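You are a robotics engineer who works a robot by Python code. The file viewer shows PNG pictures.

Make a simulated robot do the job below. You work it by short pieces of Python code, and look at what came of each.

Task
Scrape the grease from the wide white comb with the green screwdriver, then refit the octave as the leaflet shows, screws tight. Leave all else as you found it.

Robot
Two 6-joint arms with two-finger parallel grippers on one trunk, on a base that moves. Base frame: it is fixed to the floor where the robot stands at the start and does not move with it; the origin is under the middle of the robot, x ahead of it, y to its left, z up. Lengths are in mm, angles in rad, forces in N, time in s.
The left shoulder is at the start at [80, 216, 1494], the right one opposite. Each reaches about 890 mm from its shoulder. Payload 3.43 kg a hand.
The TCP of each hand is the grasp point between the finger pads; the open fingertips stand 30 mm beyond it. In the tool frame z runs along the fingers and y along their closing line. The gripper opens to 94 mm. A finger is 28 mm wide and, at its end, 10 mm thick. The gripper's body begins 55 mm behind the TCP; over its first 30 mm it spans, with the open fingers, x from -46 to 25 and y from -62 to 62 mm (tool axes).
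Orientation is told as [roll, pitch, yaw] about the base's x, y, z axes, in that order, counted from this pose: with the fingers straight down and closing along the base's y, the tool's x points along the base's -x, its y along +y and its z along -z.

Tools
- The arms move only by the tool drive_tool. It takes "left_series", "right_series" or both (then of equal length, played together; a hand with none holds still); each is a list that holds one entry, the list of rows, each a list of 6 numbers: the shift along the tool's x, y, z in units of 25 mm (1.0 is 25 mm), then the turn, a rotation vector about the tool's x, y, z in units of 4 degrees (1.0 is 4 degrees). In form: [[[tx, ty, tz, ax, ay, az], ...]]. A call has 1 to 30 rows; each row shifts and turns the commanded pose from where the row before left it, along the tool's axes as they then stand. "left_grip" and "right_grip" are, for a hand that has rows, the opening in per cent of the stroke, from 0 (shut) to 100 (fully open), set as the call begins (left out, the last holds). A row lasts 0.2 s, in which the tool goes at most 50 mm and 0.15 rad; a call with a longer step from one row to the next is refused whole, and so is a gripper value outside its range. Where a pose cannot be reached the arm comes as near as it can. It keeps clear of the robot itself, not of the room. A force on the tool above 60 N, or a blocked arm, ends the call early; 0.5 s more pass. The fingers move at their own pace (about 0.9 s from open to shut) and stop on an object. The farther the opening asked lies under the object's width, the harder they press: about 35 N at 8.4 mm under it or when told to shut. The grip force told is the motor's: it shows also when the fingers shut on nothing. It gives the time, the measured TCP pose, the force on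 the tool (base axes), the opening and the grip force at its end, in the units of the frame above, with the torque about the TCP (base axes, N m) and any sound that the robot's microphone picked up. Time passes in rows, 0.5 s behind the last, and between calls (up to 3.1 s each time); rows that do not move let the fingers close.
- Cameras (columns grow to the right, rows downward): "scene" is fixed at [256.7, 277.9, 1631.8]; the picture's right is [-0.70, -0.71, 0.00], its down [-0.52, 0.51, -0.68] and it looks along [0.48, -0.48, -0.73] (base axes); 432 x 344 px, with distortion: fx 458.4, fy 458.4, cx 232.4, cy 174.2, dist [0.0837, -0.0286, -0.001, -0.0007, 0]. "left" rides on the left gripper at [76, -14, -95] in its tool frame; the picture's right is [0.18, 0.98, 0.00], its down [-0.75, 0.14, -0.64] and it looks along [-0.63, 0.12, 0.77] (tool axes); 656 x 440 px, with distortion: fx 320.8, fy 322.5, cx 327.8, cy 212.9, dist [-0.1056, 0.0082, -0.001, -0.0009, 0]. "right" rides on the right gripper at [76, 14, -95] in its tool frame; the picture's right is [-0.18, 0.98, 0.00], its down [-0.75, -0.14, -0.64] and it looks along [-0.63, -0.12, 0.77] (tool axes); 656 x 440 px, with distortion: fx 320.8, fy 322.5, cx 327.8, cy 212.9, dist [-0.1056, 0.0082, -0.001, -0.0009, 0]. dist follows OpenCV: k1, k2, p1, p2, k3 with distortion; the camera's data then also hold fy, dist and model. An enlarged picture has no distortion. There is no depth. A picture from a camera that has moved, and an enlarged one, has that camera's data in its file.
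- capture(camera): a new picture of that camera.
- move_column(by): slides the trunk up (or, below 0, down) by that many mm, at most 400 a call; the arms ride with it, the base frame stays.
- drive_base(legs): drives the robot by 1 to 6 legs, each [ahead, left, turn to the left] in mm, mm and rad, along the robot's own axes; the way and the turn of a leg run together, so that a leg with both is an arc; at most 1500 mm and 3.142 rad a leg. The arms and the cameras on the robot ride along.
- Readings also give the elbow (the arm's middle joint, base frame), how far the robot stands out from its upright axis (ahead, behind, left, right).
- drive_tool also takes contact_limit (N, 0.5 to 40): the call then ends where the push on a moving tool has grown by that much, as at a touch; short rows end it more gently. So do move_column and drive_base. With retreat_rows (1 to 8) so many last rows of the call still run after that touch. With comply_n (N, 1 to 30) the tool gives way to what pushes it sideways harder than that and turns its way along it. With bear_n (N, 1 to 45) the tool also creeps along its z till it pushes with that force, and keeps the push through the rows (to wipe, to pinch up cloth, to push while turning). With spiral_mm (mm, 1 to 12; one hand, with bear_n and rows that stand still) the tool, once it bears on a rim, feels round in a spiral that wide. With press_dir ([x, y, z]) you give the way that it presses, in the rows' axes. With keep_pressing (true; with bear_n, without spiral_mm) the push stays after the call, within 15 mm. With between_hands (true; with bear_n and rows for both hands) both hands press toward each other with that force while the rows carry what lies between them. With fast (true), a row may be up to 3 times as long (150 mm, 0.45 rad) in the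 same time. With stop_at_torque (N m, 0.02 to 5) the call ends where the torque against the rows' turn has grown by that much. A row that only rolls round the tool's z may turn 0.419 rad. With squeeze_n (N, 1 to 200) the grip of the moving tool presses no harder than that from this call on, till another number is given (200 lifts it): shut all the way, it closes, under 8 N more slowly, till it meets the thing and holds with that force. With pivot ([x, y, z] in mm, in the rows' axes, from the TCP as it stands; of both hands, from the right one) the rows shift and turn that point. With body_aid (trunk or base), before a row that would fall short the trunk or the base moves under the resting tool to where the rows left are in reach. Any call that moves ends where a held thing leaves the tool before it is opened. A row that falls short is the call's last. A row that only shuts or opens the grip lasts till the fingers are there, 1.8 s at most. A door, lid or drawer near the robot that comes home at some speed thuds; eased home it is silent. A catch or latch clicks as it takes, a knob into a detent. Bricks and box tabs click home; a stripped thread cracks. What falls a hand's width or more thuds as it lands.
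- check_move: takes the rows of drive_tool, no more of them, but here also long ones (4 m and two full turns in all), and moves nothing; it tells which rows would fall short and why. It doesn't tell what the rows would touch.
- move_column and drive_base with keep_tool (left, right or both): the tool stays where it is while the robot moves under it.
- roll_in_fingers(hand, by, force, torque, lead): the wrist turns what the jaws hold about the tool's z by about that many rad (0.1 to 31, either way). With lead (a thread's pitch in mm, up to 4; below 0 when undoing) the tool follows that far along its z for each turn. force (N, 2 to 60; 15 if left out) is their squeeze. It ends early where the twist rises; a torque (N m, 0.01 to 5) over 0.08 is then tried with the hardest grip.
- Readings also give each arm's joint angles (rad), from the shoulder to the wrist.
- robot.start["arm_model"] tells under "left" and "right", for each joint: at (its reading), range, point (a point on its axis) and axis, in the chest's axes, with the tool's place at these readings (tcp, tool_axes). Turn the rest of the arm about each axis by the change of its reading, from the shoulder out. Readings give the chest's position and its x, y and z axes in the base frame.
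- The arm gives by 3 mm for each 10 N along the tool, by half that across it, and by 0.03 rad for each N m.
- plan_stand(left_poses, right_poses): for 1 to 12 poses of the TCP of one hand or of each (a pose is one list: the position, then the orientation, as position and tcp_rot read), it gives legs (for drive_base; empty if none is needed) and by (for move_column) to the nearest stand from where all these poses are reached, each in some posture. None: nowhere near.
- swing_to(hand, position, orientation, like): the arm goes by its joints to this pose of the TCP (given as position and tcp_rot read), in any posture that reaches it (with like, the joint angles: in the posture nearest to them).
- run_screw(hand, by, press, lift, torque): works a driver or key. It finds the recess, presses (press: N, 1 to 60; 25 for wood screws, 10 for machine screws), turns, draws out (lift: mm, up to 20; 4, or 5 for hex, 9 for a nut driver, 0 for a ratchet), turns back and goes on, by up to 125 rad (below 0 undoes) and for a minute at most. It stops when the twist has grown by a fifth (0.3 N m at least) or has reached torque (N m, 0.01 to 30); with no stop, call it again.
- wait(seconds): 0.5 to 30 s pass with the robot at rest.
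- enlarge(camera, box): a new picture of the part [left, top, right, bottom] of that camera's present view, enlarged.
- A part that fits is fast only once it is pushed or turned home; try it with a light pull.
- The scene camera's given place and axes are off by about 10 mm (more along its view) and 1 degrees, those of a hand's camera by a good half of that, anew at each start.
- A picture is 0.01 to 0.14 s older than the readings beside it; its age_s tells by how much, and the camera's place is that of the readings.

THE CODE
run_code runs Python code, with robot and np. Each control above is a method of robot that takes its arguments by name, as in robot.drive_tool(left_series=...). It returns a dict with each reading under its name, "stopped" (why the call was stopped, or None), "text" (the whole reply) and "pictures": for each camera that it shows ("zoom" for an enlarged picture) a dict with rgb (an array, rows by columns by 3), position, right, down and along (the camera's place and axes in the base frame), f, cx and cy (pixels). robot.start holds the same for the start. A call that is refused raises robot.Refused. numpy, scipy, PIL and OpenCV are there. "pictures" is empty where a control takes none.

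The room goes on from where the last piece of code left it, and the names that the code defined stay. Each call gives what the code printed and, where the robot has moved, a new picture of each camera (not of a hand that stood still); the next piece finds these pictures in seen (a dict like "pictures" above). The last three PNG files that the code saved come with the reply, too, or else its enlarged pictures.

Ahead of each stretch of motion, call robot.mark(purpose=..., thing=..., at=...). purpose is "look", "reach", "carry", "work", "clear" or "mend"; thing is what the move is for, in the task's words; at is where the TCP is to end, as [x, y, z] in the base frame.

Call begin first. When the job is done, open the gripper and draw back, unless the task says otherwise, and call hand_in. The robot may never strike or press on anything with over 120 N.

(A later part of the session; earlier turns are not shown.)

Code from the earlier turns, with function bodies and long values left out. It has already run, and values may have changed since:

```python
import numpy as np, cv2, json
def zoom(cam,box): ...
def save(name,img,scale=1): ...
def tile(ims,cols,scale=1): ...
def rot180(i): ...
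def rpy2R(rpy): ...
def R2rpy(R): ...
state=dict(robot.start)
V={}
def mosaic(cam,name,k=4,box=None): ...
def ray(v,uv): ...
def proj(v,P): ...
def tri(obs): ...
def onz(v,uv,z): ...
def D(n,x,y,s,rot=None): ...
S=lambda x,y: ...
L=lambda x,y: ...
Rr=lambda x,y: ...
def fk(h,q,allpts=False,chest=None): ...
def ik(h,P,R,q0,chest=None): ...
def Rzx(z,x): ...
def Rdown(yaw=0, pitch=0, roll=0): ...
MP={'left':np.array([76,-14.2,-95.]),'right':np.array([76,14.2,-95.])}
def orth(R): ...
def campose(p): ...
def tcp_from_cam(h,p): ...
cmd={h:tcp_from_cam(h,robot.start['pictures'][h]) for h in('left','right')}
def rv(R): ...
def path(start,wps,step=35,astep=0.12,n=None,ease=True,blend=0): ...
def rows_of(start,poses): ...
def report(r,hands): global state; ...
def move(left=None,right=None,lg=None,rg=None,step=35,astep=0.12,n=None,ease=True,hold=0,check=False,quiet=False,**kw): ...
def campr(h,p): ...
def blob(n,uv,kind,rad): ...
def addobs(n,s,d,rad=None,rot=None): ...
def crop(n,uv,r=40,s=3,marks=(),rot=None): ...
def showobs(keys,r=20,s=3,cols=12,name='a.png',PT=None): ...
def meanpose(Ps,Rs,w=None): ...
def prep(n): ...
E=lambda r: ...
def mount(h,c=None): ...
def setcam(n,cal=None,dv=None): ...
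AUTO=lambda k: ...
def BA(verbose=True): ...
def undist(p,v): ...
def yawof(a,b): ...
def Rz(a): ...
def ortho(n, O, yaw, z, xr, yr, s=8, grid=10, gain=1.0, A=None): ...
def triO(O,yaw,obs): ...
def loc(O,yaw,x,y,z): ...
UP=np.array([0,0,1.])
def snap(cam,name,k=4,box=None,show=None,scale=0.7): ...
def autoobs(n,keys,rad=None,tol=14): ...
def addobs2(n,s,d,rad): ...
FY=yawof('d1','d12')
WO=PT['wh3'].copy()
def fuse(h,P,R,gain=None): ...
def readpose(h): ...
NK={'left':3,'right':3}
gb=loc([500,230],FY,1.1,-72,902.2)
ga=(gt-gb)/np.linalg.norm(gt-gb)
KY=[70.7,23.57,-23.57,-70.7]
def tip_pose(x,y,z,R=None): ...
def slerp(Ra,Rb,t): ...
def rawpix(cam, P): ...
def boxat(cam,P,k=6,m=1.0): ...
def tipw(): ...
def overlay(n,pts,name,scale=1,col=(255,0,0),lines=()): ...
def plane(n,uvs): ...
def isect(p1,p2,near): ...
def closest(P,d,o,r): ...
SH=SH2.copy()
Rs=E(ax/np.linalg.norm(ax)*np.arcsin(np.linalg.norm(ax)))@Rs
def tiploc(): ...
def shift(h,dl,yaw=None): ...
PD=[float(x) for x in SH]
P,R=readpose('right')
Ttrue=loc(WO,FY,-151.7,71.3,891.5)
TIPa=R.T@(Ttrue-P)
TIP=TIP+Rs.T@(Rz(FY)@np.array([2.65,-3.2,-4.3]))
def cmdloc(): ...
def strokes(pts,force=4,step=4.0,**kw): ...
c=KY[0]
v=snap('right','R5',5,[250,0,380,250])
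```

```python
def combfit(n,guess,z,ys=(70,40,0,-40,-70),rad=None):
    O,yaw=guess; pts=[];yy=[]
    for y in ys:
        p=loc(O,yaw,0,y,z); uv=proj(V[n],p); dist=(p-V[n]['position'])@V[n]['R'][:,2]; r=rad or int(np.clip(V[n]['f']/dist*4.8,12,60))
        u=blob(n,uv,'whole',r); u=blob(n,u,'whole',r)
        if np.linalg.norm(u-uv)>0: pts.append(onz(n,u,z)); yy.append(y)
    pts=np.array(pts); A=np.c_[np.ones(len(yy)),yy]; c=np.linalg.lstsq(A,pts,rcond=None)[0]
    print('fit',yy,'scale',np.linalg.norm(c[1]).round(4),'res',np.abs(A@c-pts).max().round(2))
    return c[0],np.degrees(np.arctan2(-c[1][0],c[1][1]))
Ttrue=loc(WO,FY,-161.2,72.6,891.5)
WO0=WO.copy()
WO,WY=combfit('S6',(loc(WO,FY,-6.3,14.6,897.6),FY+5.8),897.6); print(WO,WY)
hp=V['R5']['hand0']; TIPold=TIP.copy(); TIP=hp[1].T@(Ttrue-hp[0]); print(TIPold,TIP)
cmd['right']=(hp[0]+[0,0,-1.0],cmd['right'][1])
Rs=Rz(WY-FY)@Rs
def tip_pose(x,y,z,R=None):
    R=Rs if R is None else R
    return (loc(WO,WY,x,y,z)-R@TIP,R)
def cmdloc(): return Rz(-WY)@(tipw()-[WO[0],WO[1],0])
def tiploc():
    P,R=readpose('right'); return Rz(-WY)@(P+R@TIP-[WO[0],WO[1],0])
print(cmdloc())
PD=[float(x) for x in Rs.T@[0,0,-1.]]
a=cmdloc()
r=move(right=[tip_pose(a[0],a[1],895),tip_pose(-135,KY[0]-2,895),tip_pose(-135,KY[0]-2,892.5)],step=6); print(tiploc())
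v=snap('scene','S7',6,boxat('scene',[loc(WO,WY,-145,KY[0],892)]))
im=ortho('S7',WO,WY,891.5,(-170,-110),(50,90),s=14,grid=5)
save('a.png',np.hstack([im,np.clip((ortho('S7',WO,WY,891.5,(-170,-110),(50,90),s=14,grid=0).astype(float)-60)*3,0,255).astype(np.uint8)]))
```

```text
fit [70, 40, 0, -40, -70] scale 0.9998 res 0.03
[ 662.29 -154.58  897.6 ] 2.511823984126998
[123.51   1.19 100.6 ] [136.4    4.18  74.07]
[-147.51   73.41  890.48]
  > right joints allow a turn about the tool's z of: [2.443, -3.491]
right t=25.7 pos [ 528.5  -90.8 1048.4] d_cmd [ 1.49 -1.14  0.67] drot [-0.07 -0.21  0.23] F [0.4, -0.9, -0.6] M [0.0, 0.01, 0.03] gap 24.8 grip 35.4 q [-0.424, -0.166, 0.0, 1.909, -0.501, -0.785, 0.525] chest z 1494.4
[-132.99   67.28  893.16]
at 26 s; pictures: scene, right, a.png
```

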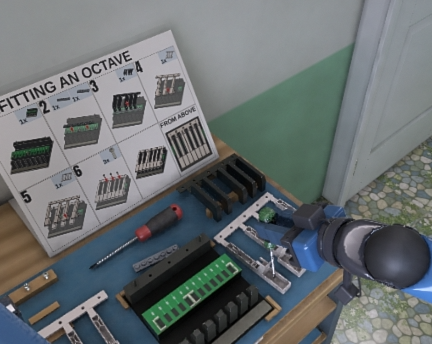

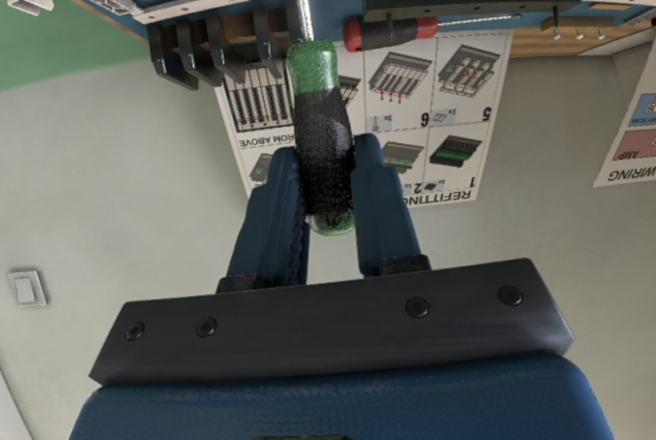

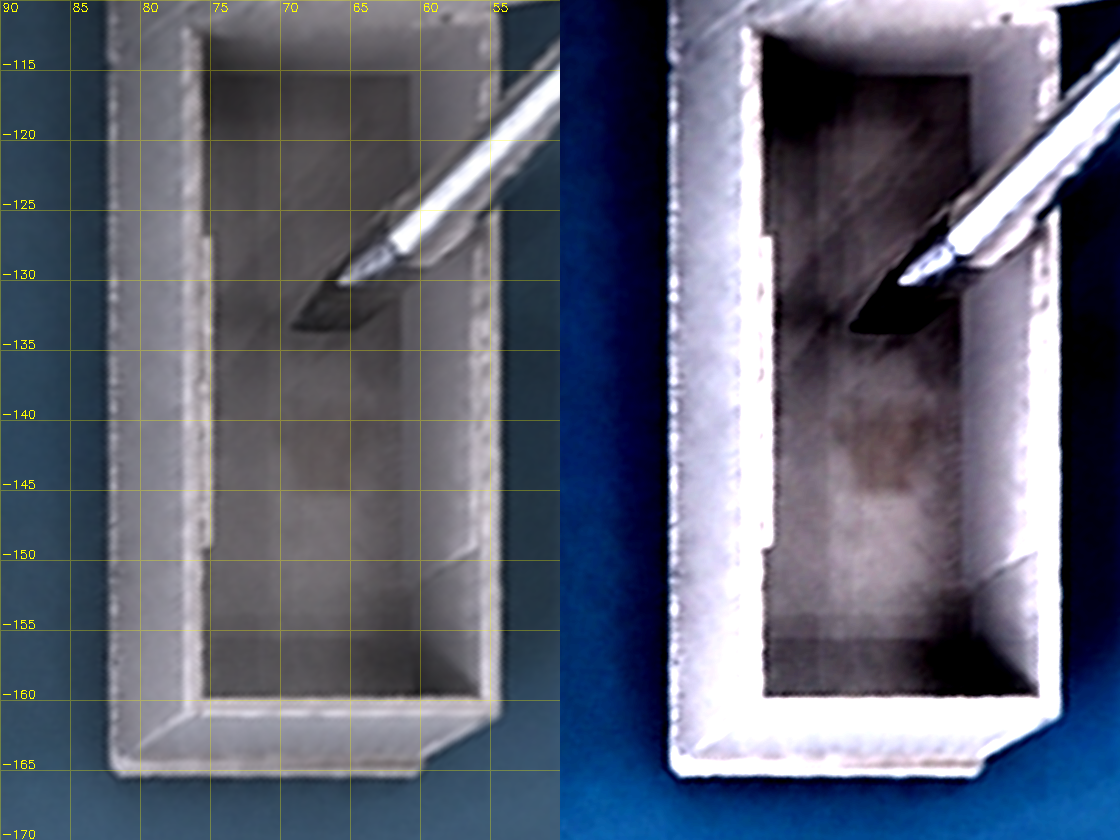

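```python
cmd['right']=(cmd['right'][0]+Rz(WY)@[1.1,-1.3,0.3],cmd['right'][1])
def push(x,y,force=4,n=8,pre=2):
    z=cmdloc()[2]; a=cmd['right']; poses=[a]*pre+path(a,[tip_pose(x,y,z)],n=n)
    r=robot.drive_tool(right_series=[rows_of(a,poses)],bear_n=force,press_dir=PD); cmd['right']=poses[-1]
    state.update({k:v for k,v in r.items() if k!='pictures'})
    t=tiploc(); print('push end',t,'F',r['right_wrist_force'],'M',r['right_moment'],'gap',r['right_finger_gap'],r['stopped'])
    return r
def look(c,name):
    snap('scene',name,6,boxat('scene',[loc(WO,WY,-145,c,892)]))
    g=ortho(name,WO,WY,891.5,(-168,-122),(c-16,c+16),s=11,grid=0).astype(float); m=np.median(g[150:380,130:260])
    return np.vstack([ortho(name,WO,WY,891.5,(-168,-122),(c-16,c+16),s=11,grid=5),np.clip((g-m)*4+140,0,255).astype(np.uint8)])
r=push(-159,KY[0]-1.5)
save('a.png',look(KY[0],'S8'))
```

```text
push end [-154.98   69.57  891.35] F [2.0, 0.2, 3.5] M [0.02, -0.32, -0.02] gap 24.7 None
at 28 s; pictures: scene, right, a.png
```

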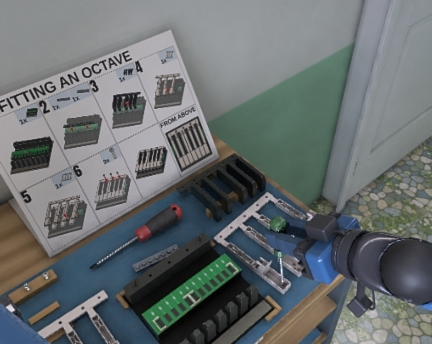

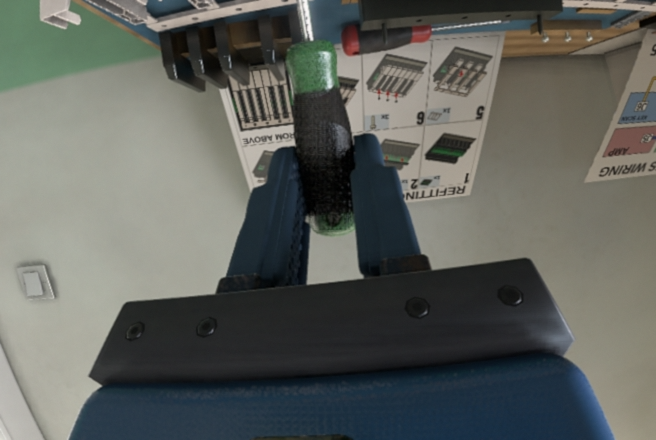

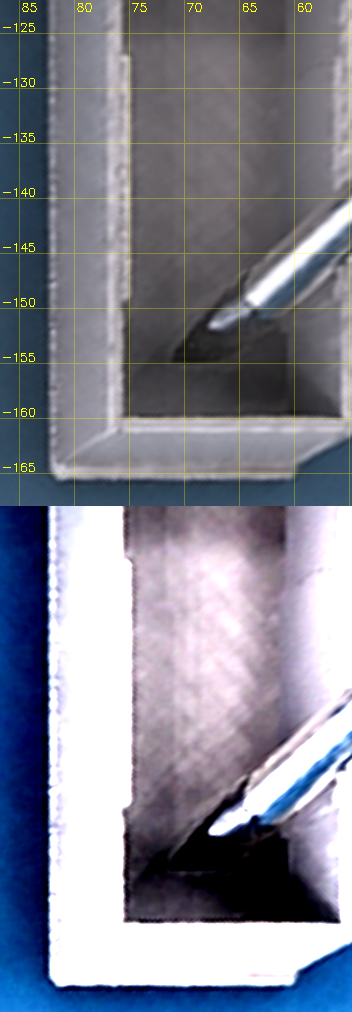

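```python
def setz(z):
    cmd['right']=(cmd['right'][0]+[0,0,z-cmdloc()[2]],cmd['right'][1])
def back(y,over=False):
    setz(890.8); a=cmdloc()
    if over: wps=[tip_pose(a[0]+6,a[1],895),tip_pose(-148,a[1],908),tip_pose(-138,y,908),tip_pose(-134.5,y,892.7)]; st=14
    else: wps=[tip_pose(a[0]+5,a[1],894.5),tip_pose(-137,y,895),tip_pose(-134.5,y,892.7)]; st=12
    r=move(right=wps,step=st,quiet=True); print('start',tiploc(),'F',r['right_wrist_force'])
c=KY[1]
back(c-2.3,True); r=push(-162,c-1.8)
back(c+2.3); r=push(-162,c+1.5)
save('a.png',np.hstack([look(KY[0],'S9'),look(c,'S10')]))
```

```text
start [-133.22   21.87  891.97] F [-0.1, -0.8, 0.2]
push end [-159.92   23.66  891.15] F [2.0, 0.7, 2.7] M [0.06, -0.31, 0.0] gap 24.7 None
start [-134.85   26.54  891.38] F [0.3, -0.3, -0.5]
push end [-157.98   26.11  892.04] F [1.7, 0.5, 3.8] M [0.04, -0.25, 0.02] gap 24.7 None
at 36 s; pictures: scene, right, a.png
```

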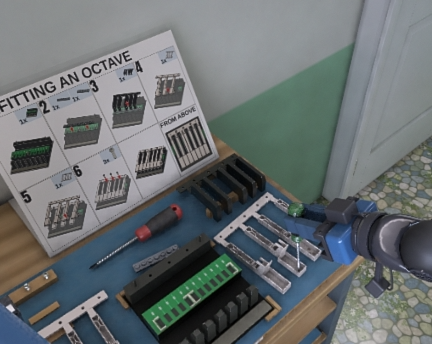

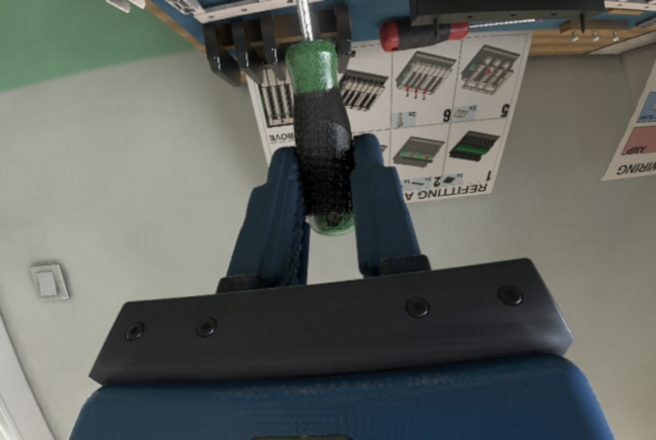

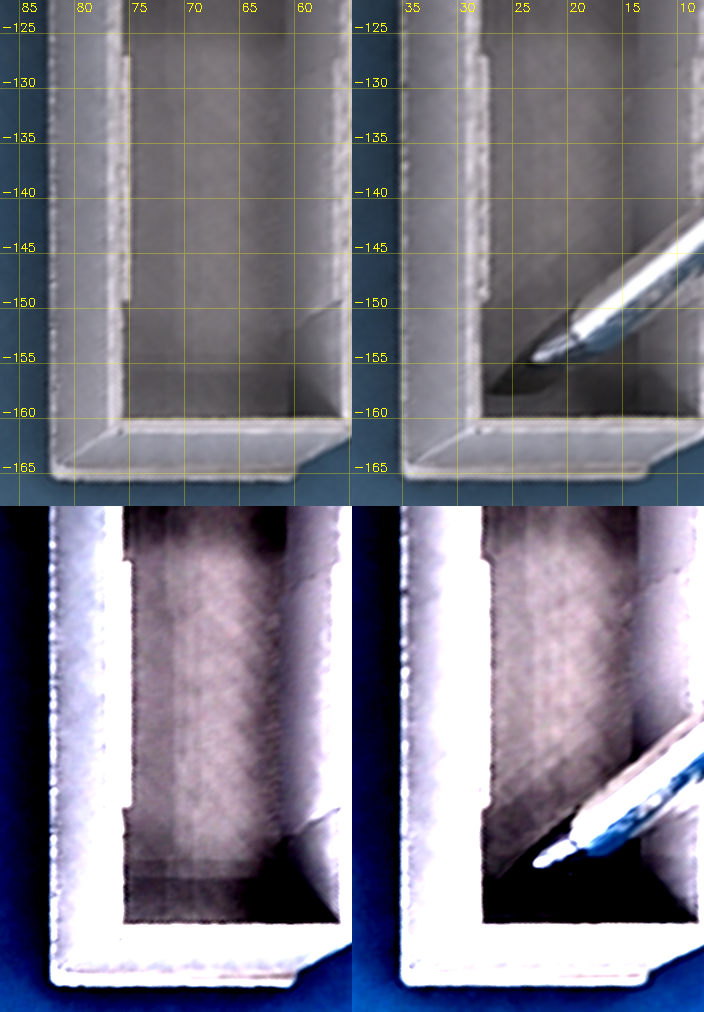

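```python
c=KY[2]
back(c-2.3,True); r=push(-162,c-1.8)
back(c+2.3); r=push(-162,c+1.5)
save('a.png',np.hstack([look(KY[1],'S9'),look(c,'S10')]))
```

```text
start [-133.96  -24.79  892.26] F [0.8, -0.1, 0.4]
push end [-158.64  -23.39  891.85] F [3.2, 1.0, 4.0] M [-0.01, -0.28, 0.01] gap 24.7 None
start [-134.    -20.68  892.37] F [0.2, 0.0, 0.5]
push end [-157.55  -20.9   891.75] F [1.3, 0.1, 4.1] M [0.02, -0.25, 0.02] gap 24.7 None
at 44 s; pictures: scene, right, a.png
```

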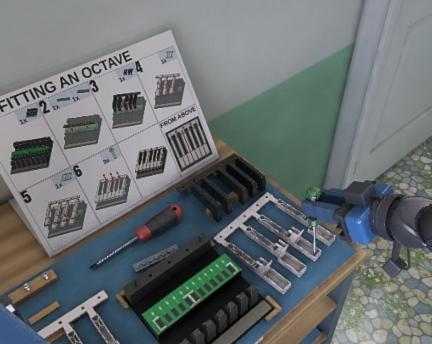

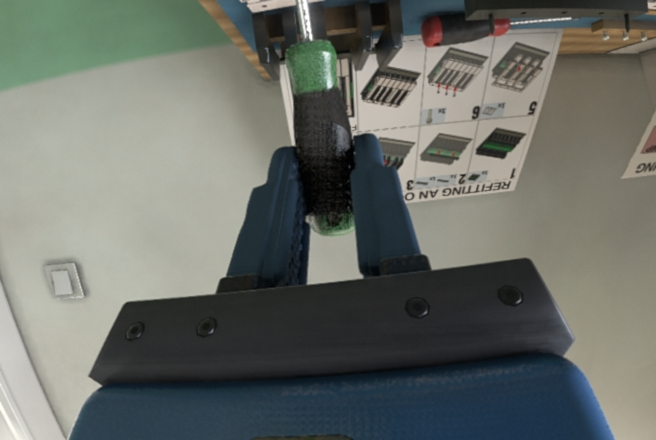

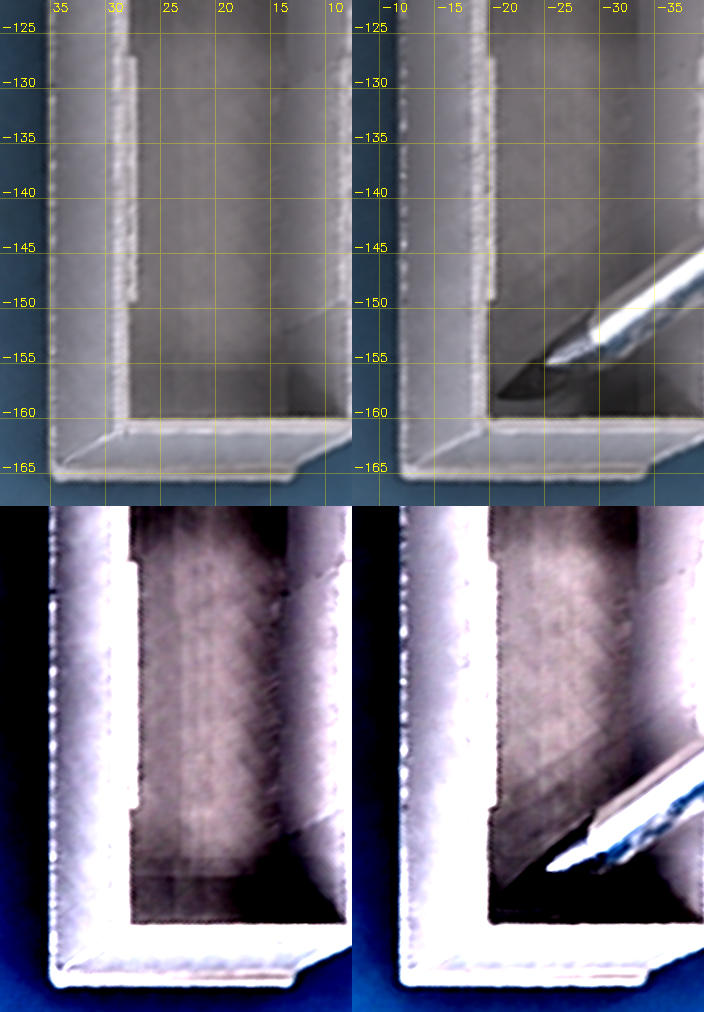

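```python
c=KY[3]
back(c-1.6,True); r=push(-162,c-1.0)
back(c+3.3); r=push(-162,c+2.6)
def lookold(c):
    g=ortho('S0',WO0,FY,891.5,(-168,-122),(c-16,c+16),s=11,grid=0).astype(float); m=np.median(g[150:380,130:260])
    return np.vstack([ortho('S0',WO0,FY,891.5,(-168,-122),(c-16,c+16),s=11,grid=5),np.clip((g-m)*4+140,0,255).astype(np.uint8)])
save('a.png',np.hstack([lookold(KY[2]),look(KY[2],'S9'),lookold(c),look(c,'S10')]))
```

```text
start [-134.75  -70.71  893.77] F [-0.1, -1.2, 0.0]
push end [-159.7   -70.86  891.35] F [1.9, 0.0, 4.3] M [0.02, -0.3, 0.03] gap 24.7 None
start [-135.76  -66.14  891.88] F [-0.5, 0.8, 1.1]
push end [-159.74  -65.77  891.25] F [2.9, -0.5, 3.6] M [-0.01, -0.46, 0.02] gap 24.7 None
at 52 s; pictures: scene, right, a.png
```

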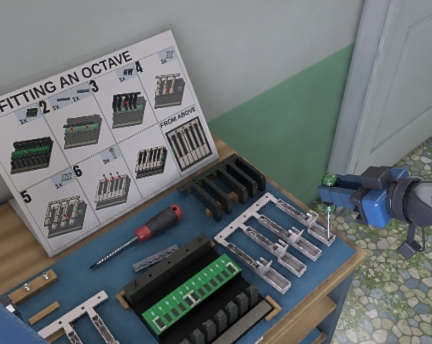

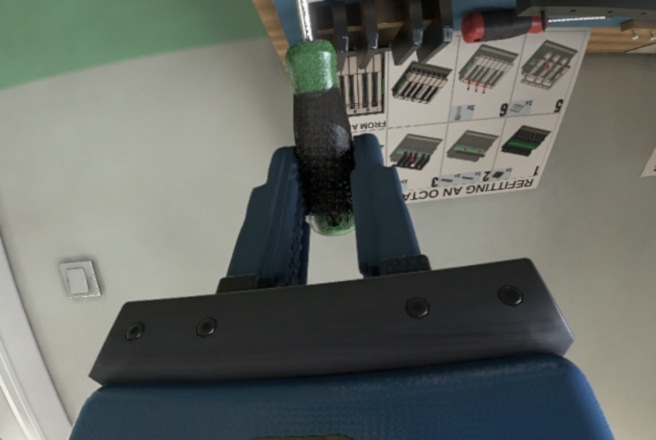

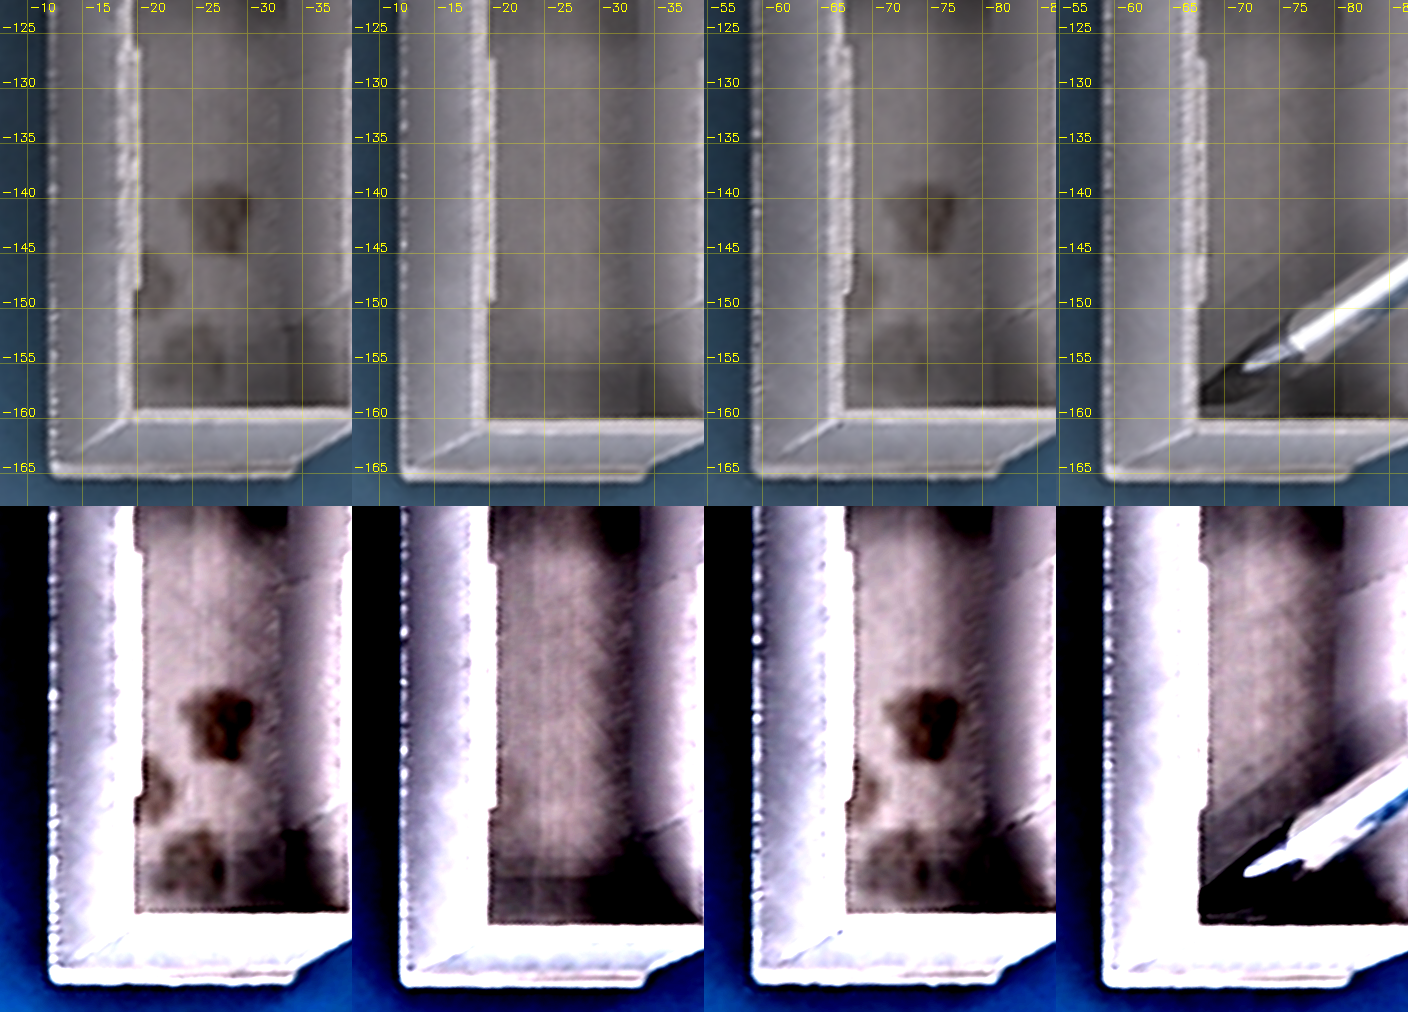

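```python
def avgortho(c,n=4):
    ims=[]
    for i in range(n):
        snap('scene','St',6,np.array(boxat('scene',[loc(WO,WY,-145,c,892)]))+[i*1.3,-i,i*1.3,-i])
        ims.append(ortho('St',WO,WY,891.5,(-162,-132),(c-11,c+8),s=16,grid=0).astype(np.float32))
    return np.mean(ims,0)
out=[];out2=[]
G=[avgortho(c) for c in KY]+[ortho('S0',WO0,FY,891.5,(-162,-132),(KY[2]-11,KY[2]+8),s=16,grid=0).astype(np.float32)]
for g in G:
    g=cv2.GaussianBlur(g,(0,0),4); m=np.median(g[100:350,100:220],axis=(0,1))
    out.append(np.clip((g-m)*9+140,0,255).astype(np.uint8))
    d=(g[...,0]-g[...,2])/g.mean(2); d-=np.median(d[100:350,100:220]); out2.append(np.repeat(np.clip(d*1500+100,0,255).astype(np.uint8)[...,None],3,2))
save('a.png',np.vstack([np.hstack(out),np.hstack(out2)]))
```

```text
at 52 s; pictures: a.png
```

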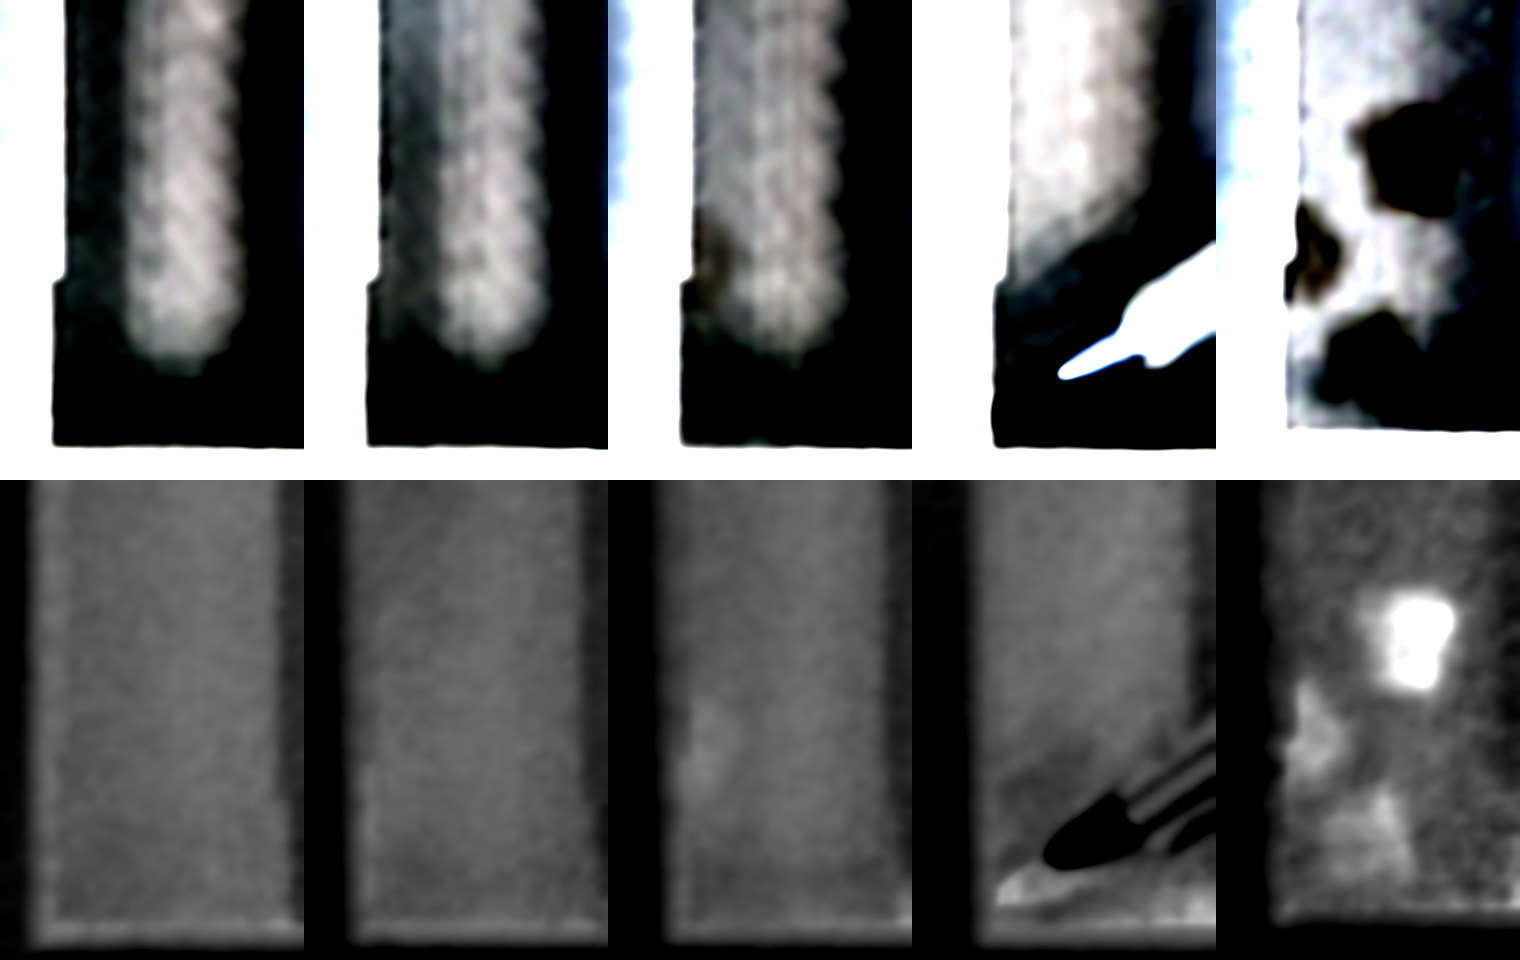

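```python
c=KY[2]
back(c+3.6,True); r=push(-161,c+3.2)
def resid(Gs):
    out=[];out2=[]
    for g in Gs:
        g=cv2.GaussianBlur(g,(0,0),4); m=np.median(g[100:350,100:220],axis=(0,1))
        out.append(np.clip((g-m)*5+150,0,255).astype(np.uint8))
        d=(g[...,0]-g[...,2])/g.mean(2); d-=np.median(d[100:350,100:220]); out2.append(np.repeat(np.clip(d*2500+100,0,255).astype(np.uint8)[...,None],3,2))
    return np.vstack([np.hstack(out),np.hstack(out2)])
save('a.png',resid([avgortho(c) for c in KY]))
```

```text
start [-134.07  -19.3   891.96] F [0.0, -0.6, -0.6]
push end [-158.74  -18.39  891.95] F [2.6, -0.9, 4.1] M [-0.05, -0.34, -0.01] gap 24.7 None
at 57 s; pictures: scene, right, a.png
```

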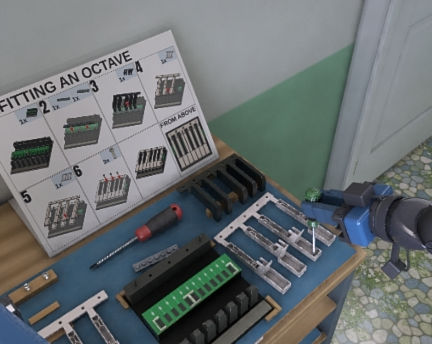

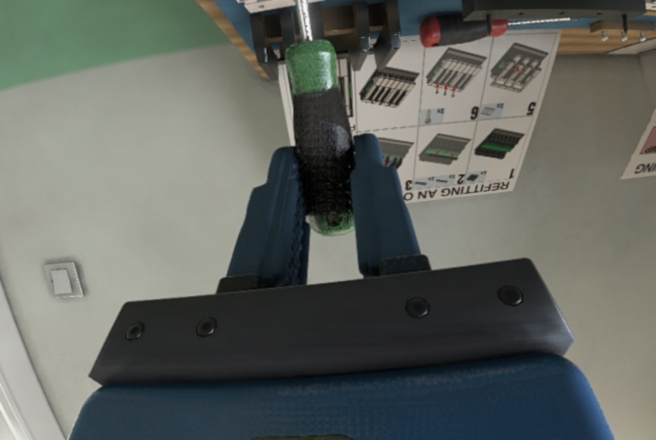

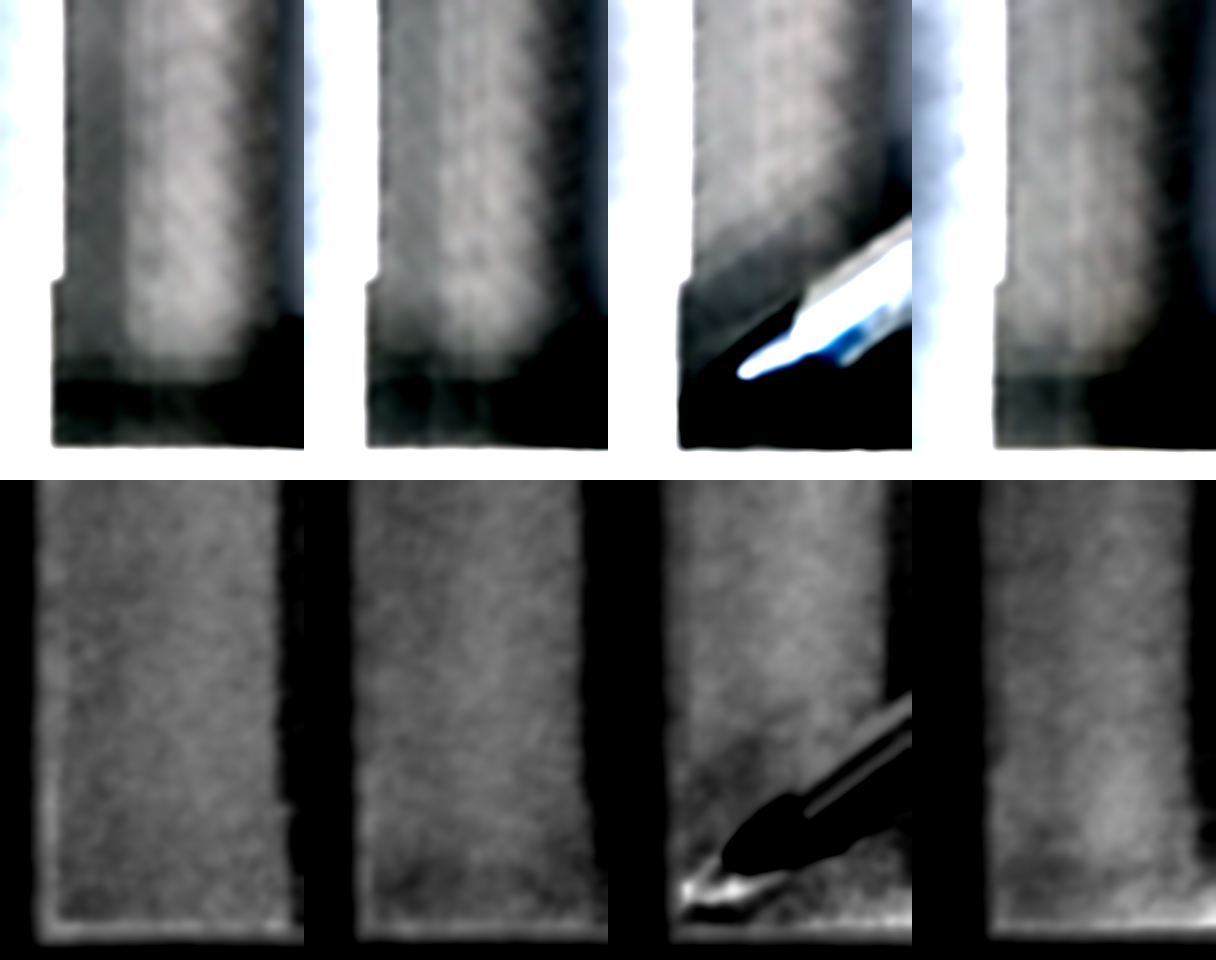

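```python
setz(890.8); a=cmdloc()
TH2=np.radians(74); Rp=Rzx(ga*np.cos(TH2)-UP*np.sin(TH2),UP)
print('tip rel at put-down',Rp@(TIP-[0,0,30]))
via=(np.array([565,-165,1020.]),Rp)
Rm=slerp(Rs,Rp,0.4)
wp=[tip_pose(a[0]+5,a[1],897),tip_pose(-150,a[1],945),(np.array([515,-140,965])-Rm@TIP,Rm),via]
q=state['right_joint angles']
for p,R in path(cmd['right'],wp)[::2]:
    q,e=ik('right',p,R,q); print(p,'tip',p+R@TIP,q,round(e,1),'cam',p+R@MP['right'])
move(right=wp,check=True)
```

```text
tip rel at put-down [ 27.99 140.56  -4.77]
[ 510.41 -179.55 1055.99] tip [ 507.8  -181.75  900.75] [-0.13 -0.28  0.    2.03 -0.14 -0.7   0.11] 0.0 cam [ 389.82 -171.44 1036.07]
[ 517.94 -181.62 1099.83] tip [ 511.9  -179.59  944.69] [-0.13 -0.24  0.    2.14 -0.14 -0.88  0.14] 0.0 cam [ 397.3  -168.89 1082.84]
[ 527.45 -192.6  1097.9 ] tip [ 507.34 -169.18  945.72] [-0.13 -0.16  0.    2.13 -0.19 -1.06  0.35] 0.0 cam [ 409.6  -159.23 1096.34]
[ 536.95 -203.58 1095.97] tip [ 506.9  -157.43  950.79] [-0.11 -0.07  0.    2.1  -0.19 -1.24  0.52] 0.0 cam [ 426.76 -152.46 1111.69]
[ 546.46 -214.56 1094.04] tip [ 511.11 -145.55  959.51] [-0.08  0.02  0.    2.05 -0.17 -1.41  0.67] 0.0 cam [ 448.37 -149.54 1127.98]
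[ 552.42 -214.96 1086.42] tip [ 516.7  -124.15  965.65] [-0.06  0.1   0.    1.98 -0.15 -1.54  0.85] 0.0 cam [ 470.24 -140.61 1138.58]
[ 554.91 -205.07 1073.27] tip [523.78 -94.68 968.61] [-0.07  0.16  0.    1.9  -0.11 -1.65  1.05] 0.0 cam [ 491.62 -126.44 1142.66]
[ 557.4  -195.18 1060.12] tip [535.57 -68.45 973.1 ] [-0.06  0.22  0.    1.81 -0.04 -1.72  1.24] 0.0 cam [ 514.97 -117.57 1144.85]
[ 559.89 -185.28 1046.96] tip [551.57 -46.33 978.18] [-0.04  0.27  0.    1.71  0.05 -1.77  1.43] 0.0 cam [ 539.21 -113.93 1144.35]
[ 562.38 -175.39 1033.81] tip [571.09 -28.97 982.88] [-0.02  0.31  0.    1.6   0.16 -1.79  1.61] 0.0 cam [ 563.17 -115.19 1140.48]
[ 564.56 -166.73 1022.3 ] tip [590.33 -17.99 985.95] [ 0.01  0.34  0.    1.51  0.26 -1.79  1.77] 0.0 cam [ 583.03 -119.86 1133.95]
22 rows: every row is in reach
at 57 s; pictures: scene
```

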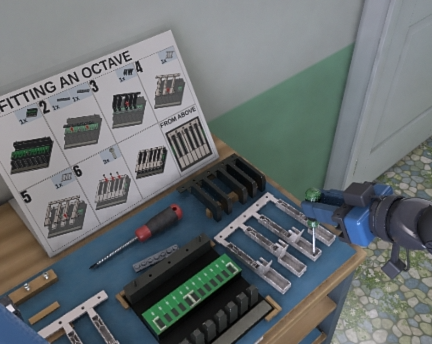

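```python
via=(np.array([455,-160,1015.]),Rp)
wp=[tip_pose(a[0]+5,a[1],897),tip_pose(-150,a[1],945),(np.array([480,-130,962])-Rm@TIP,Rm),via]
move(right=wp,check=True)
robot.mark(purpose='carry',thing='green screwdriver back to its place',at=[500,183,931])
r=move(right=wp)
v=snap('right','R6',6,[350,0,480,280]); 
save('a.png',ortho('R6',WO,WY,891.5,(-170,-110),(-90,90),s=8.5,grid=0))
```

```text
22 rows: every row is in reach
  > right joints allow a turn about the tool's z of: [1.047, -4.712]
right t=61.5 pos [ 452.7 -157.3 1014.3] d_cmd [-2.3  2.7 -0.7] drot [-0.05  0.12  0.1 ] F [-0.3, 0.2, -0.6] M [-0.02, 0.01, -0.01] gap 24.7 grip 34.5 q [-0.007, 0.045, 0.0, 1.883, 0.286, -1.869, 1.836] chest z 1494.4
right cam-cmd [-2.85  2.23 -3.92] [-0.13  0.13  0.14] | read-cmd [-2.3  2.7 -0.7] [-0.05  0.12  0.1 ] | fk-cmd [-1.34  1.11 -1.61] [-0.12  0.1   0.11]
at 62 s; pictures: scene, right, a.png
```

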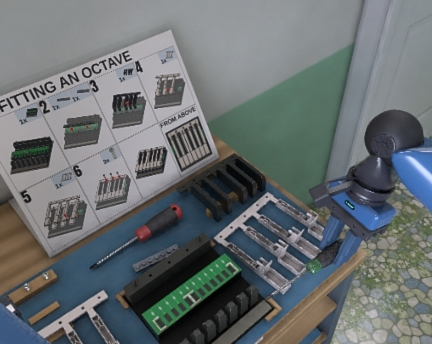

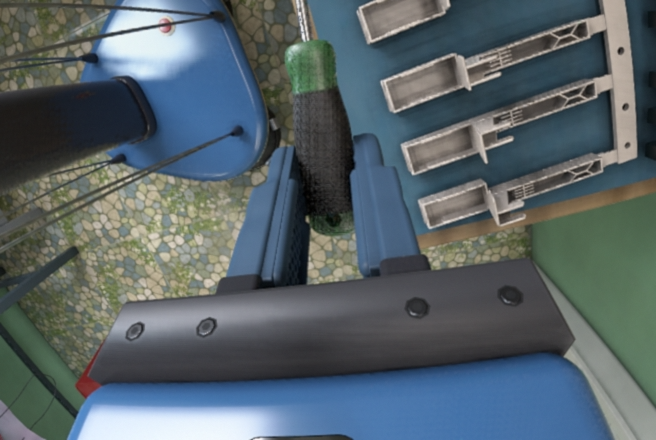

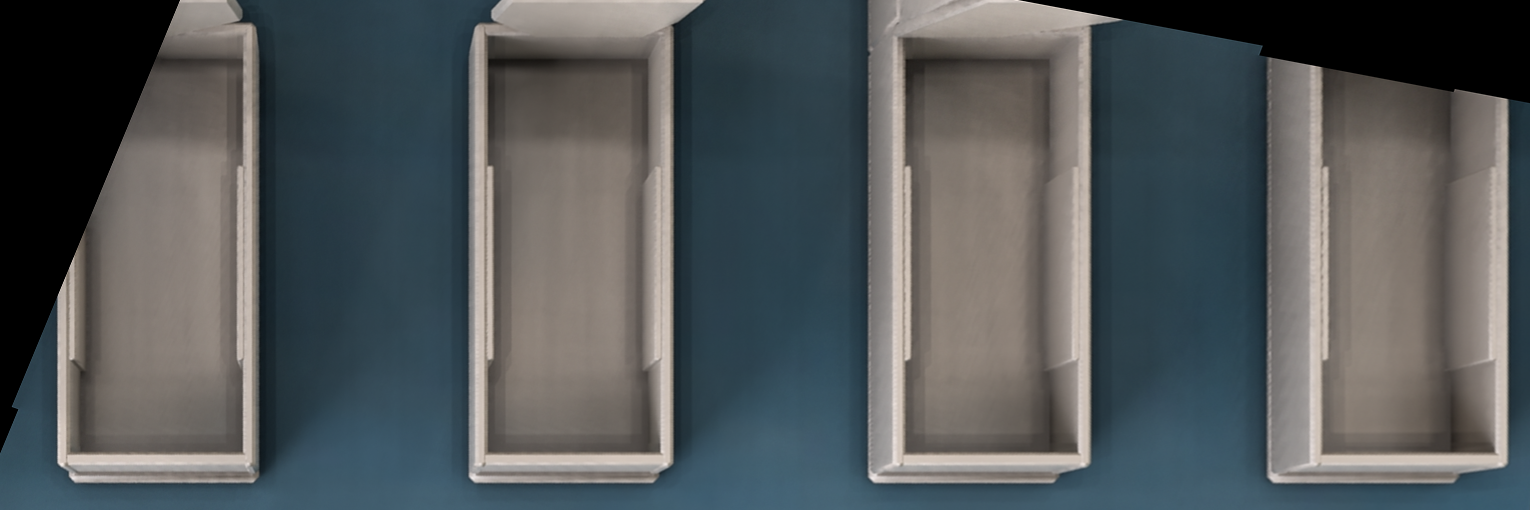

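```python
G=[ortho('R6',WO,WY,891.5,(-163,-133),(c-9.5,c+9.5),s=16,grid=0).astype(np.float32) for c in KY]
G.append(ortho('R1',WO0,FY,891.5,(-163,-133),(KY[3]-9.5,KY[3]+9.5),s=16,grid=0).astype(np.float32)+1)
save('a.png',resid(G))
v=snap('scene','S11',6,[200,170,345,320]); print(combfit('S11',(WO,WY),897.6))
save('b.png',ortho('S11',WO,WY,897.6,(-175,15),(-100,100),s=6,grid=0))
```

```text
code42:9: RuntimeWarning: invalid value encountered in divide
  d=(g[...,0]-g[...,2])/g.mean(2); d-=np.median(d[100:350,100:220]); out2.append(np.repeat(np.clip(d*2500+100,0,255).astype(np.uint8)[...,None],3,2))
code42:9: RuntimeWarning: invalid value encountered in cast
  d=(g[...,0]-g[...,2])/g.mean(2); d-=np.median(d[100:350,100:220]); out2.append(np.repeat(np.clip(d*2500+100,0,255).astype(np.uint8)[...,None],3,2))
fit [70, 40, 0, -40, -70] scale 0.9994 res 0.05
(array([ 661.9 , -154.73,  897.6 ]), np.float64(2.428911846452716))
at 62 s; pictures: a.png, b.png
```

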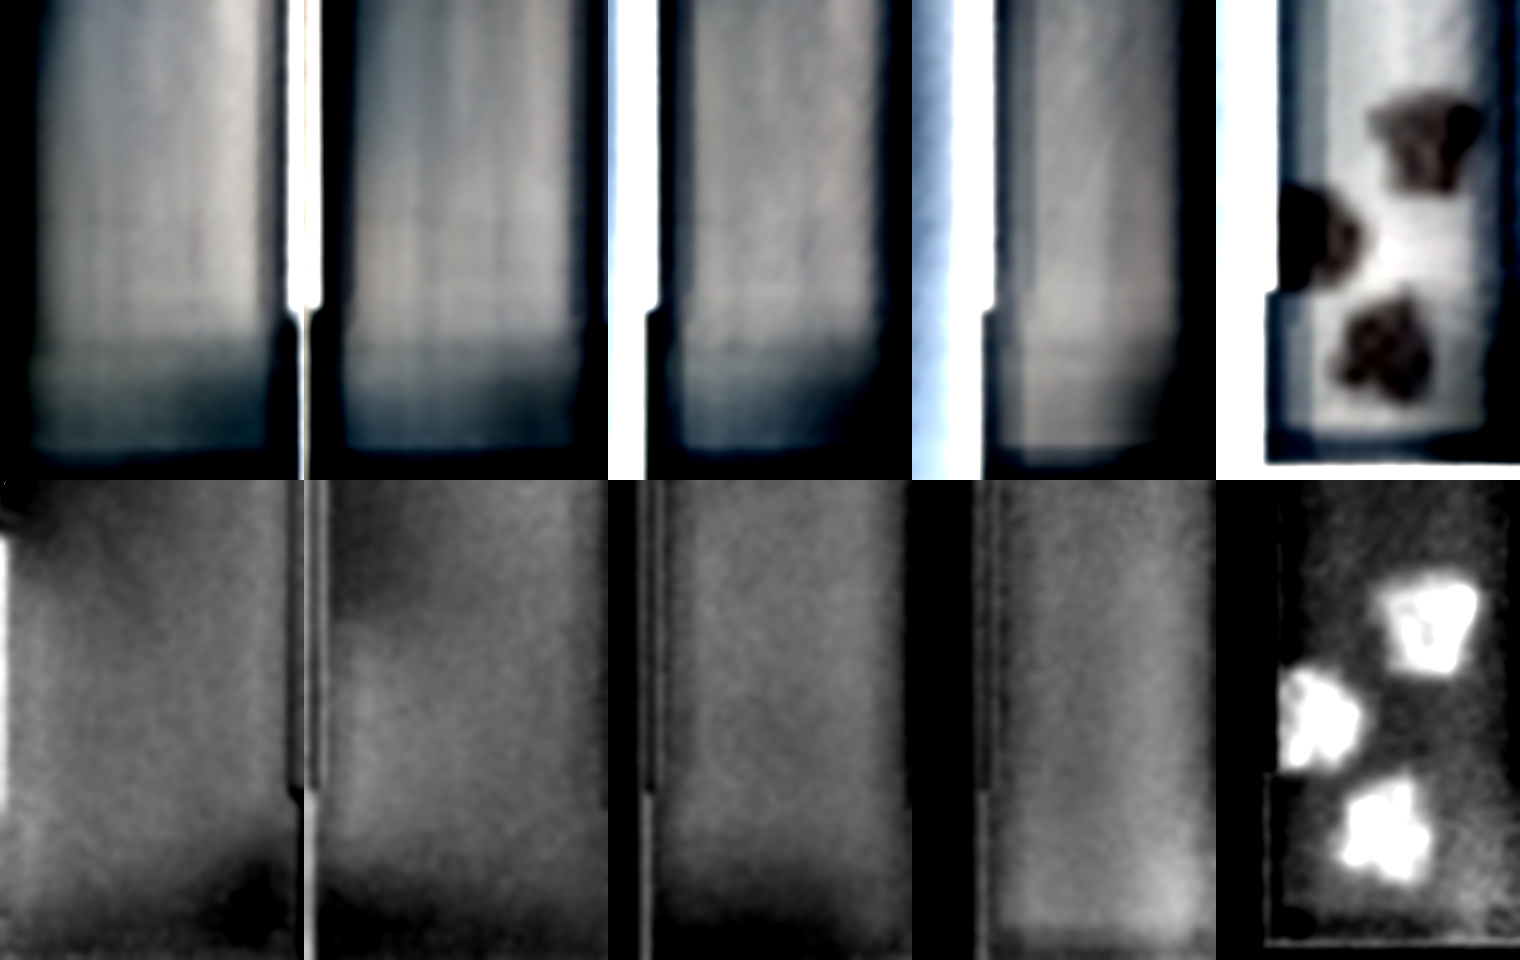

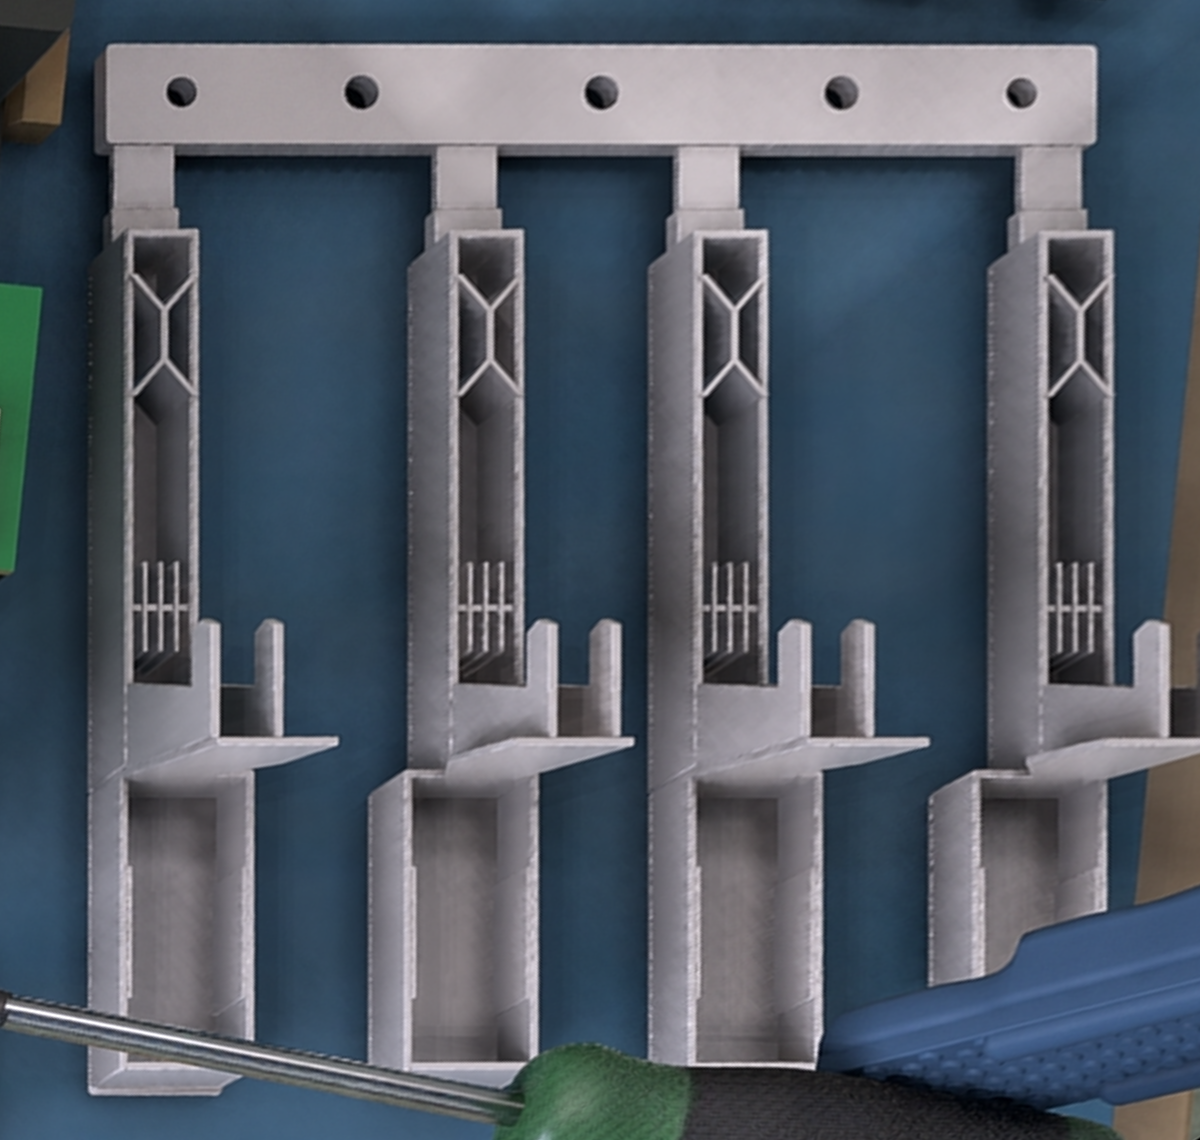

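```python
fuse('right',*V['R6']['hand0'],gain=0.9); NK['right']=1
tipc=gb+ga*31; tipc[2]=901.5
Pp=tipc-30*Rp[:,2]; print(Pp)
r=move(right=[([485,60,1020],Rp),(Pp+[0,-12,65],Rp),(Pp+[0,0,35],Rp),(Pp+[0,0,6],Rp)])
r=move(right=[(Pp+[0,0,-4],Rp)],n=5,ease=False,contact_limit=2.5)
```

```text
[500.77 180.47 930.34]
  > right joints allow a turn about the tool's z of: [0.524, -5.411]
right t=64.8 pos [501.9 179.6 936.7] d_cmd [ 1.13 -0.87  0.36] drot [-0.05 -0.21  0.06] F [0.5, 0.3, 0.1] M [-0.03, 0.01, -0.02] gap 24.7 grip 35.1 q [-0.689, 0.552, 0.0, 0.911, 0.188, -1.253, 2.384] chest z 1494.5
  > right joints allow a turn about the tool's z of: [0.524, -5.236]
right t=66.1 pos [503.  180.  928.3] d_cmd [ 2.23 -0.47  1.96] drot [-0.05 -0.21  0.06] F [0.4, 0.0, 0.5] M [0.04, -0.03, -0.01] gap 24.7 grip 34.5 q [-0.689, 0.559, 0.0, 0.869, 0.192, -1.218, 2.375] chest z 1494.5
at 66 s; pictures: scene, right
```

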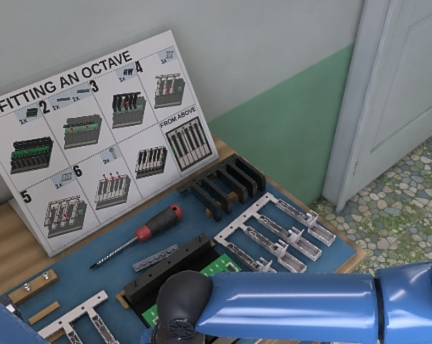

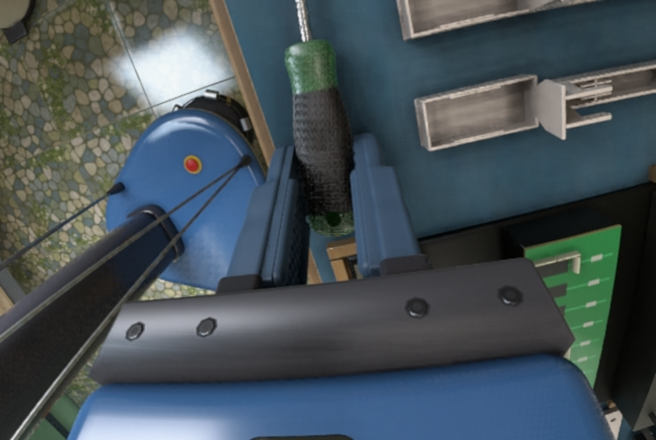

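```python
r=move(right=[(cmd['right'][0]+[0,0,-4],Rp)],n=4,ease=False,contact_limit=2.5)
```

```text
STOPPED: stopped in row 1 (right hand): the force on the tool changed by as much as was asked; the commanded pose now lies on the row's line, as far along as the tool got
  > right joints allow a turn about the tool's z of: [0.524, -5.236]
  > stopped in row 1 (right hand): the force on the tool changed by as much as was asked; the commanded pose now lies on the row's line, as far along as the tool got
right t=66.8 pos [503.2 180.  928.3] d_cmd [ 2.43 -0.47  5.96] drot [ 0.07 -0.18  0.25] F [-0.5, -0.1, 1.7] M [-0.01, -0.03, 0.01] gap 24.7 grip 34.5 q [-0.688, 0.562, 0.0, 0.866, 0.194, -1.216, 2.374] chest z 1494.4
at 67 s; pictures: scene
```

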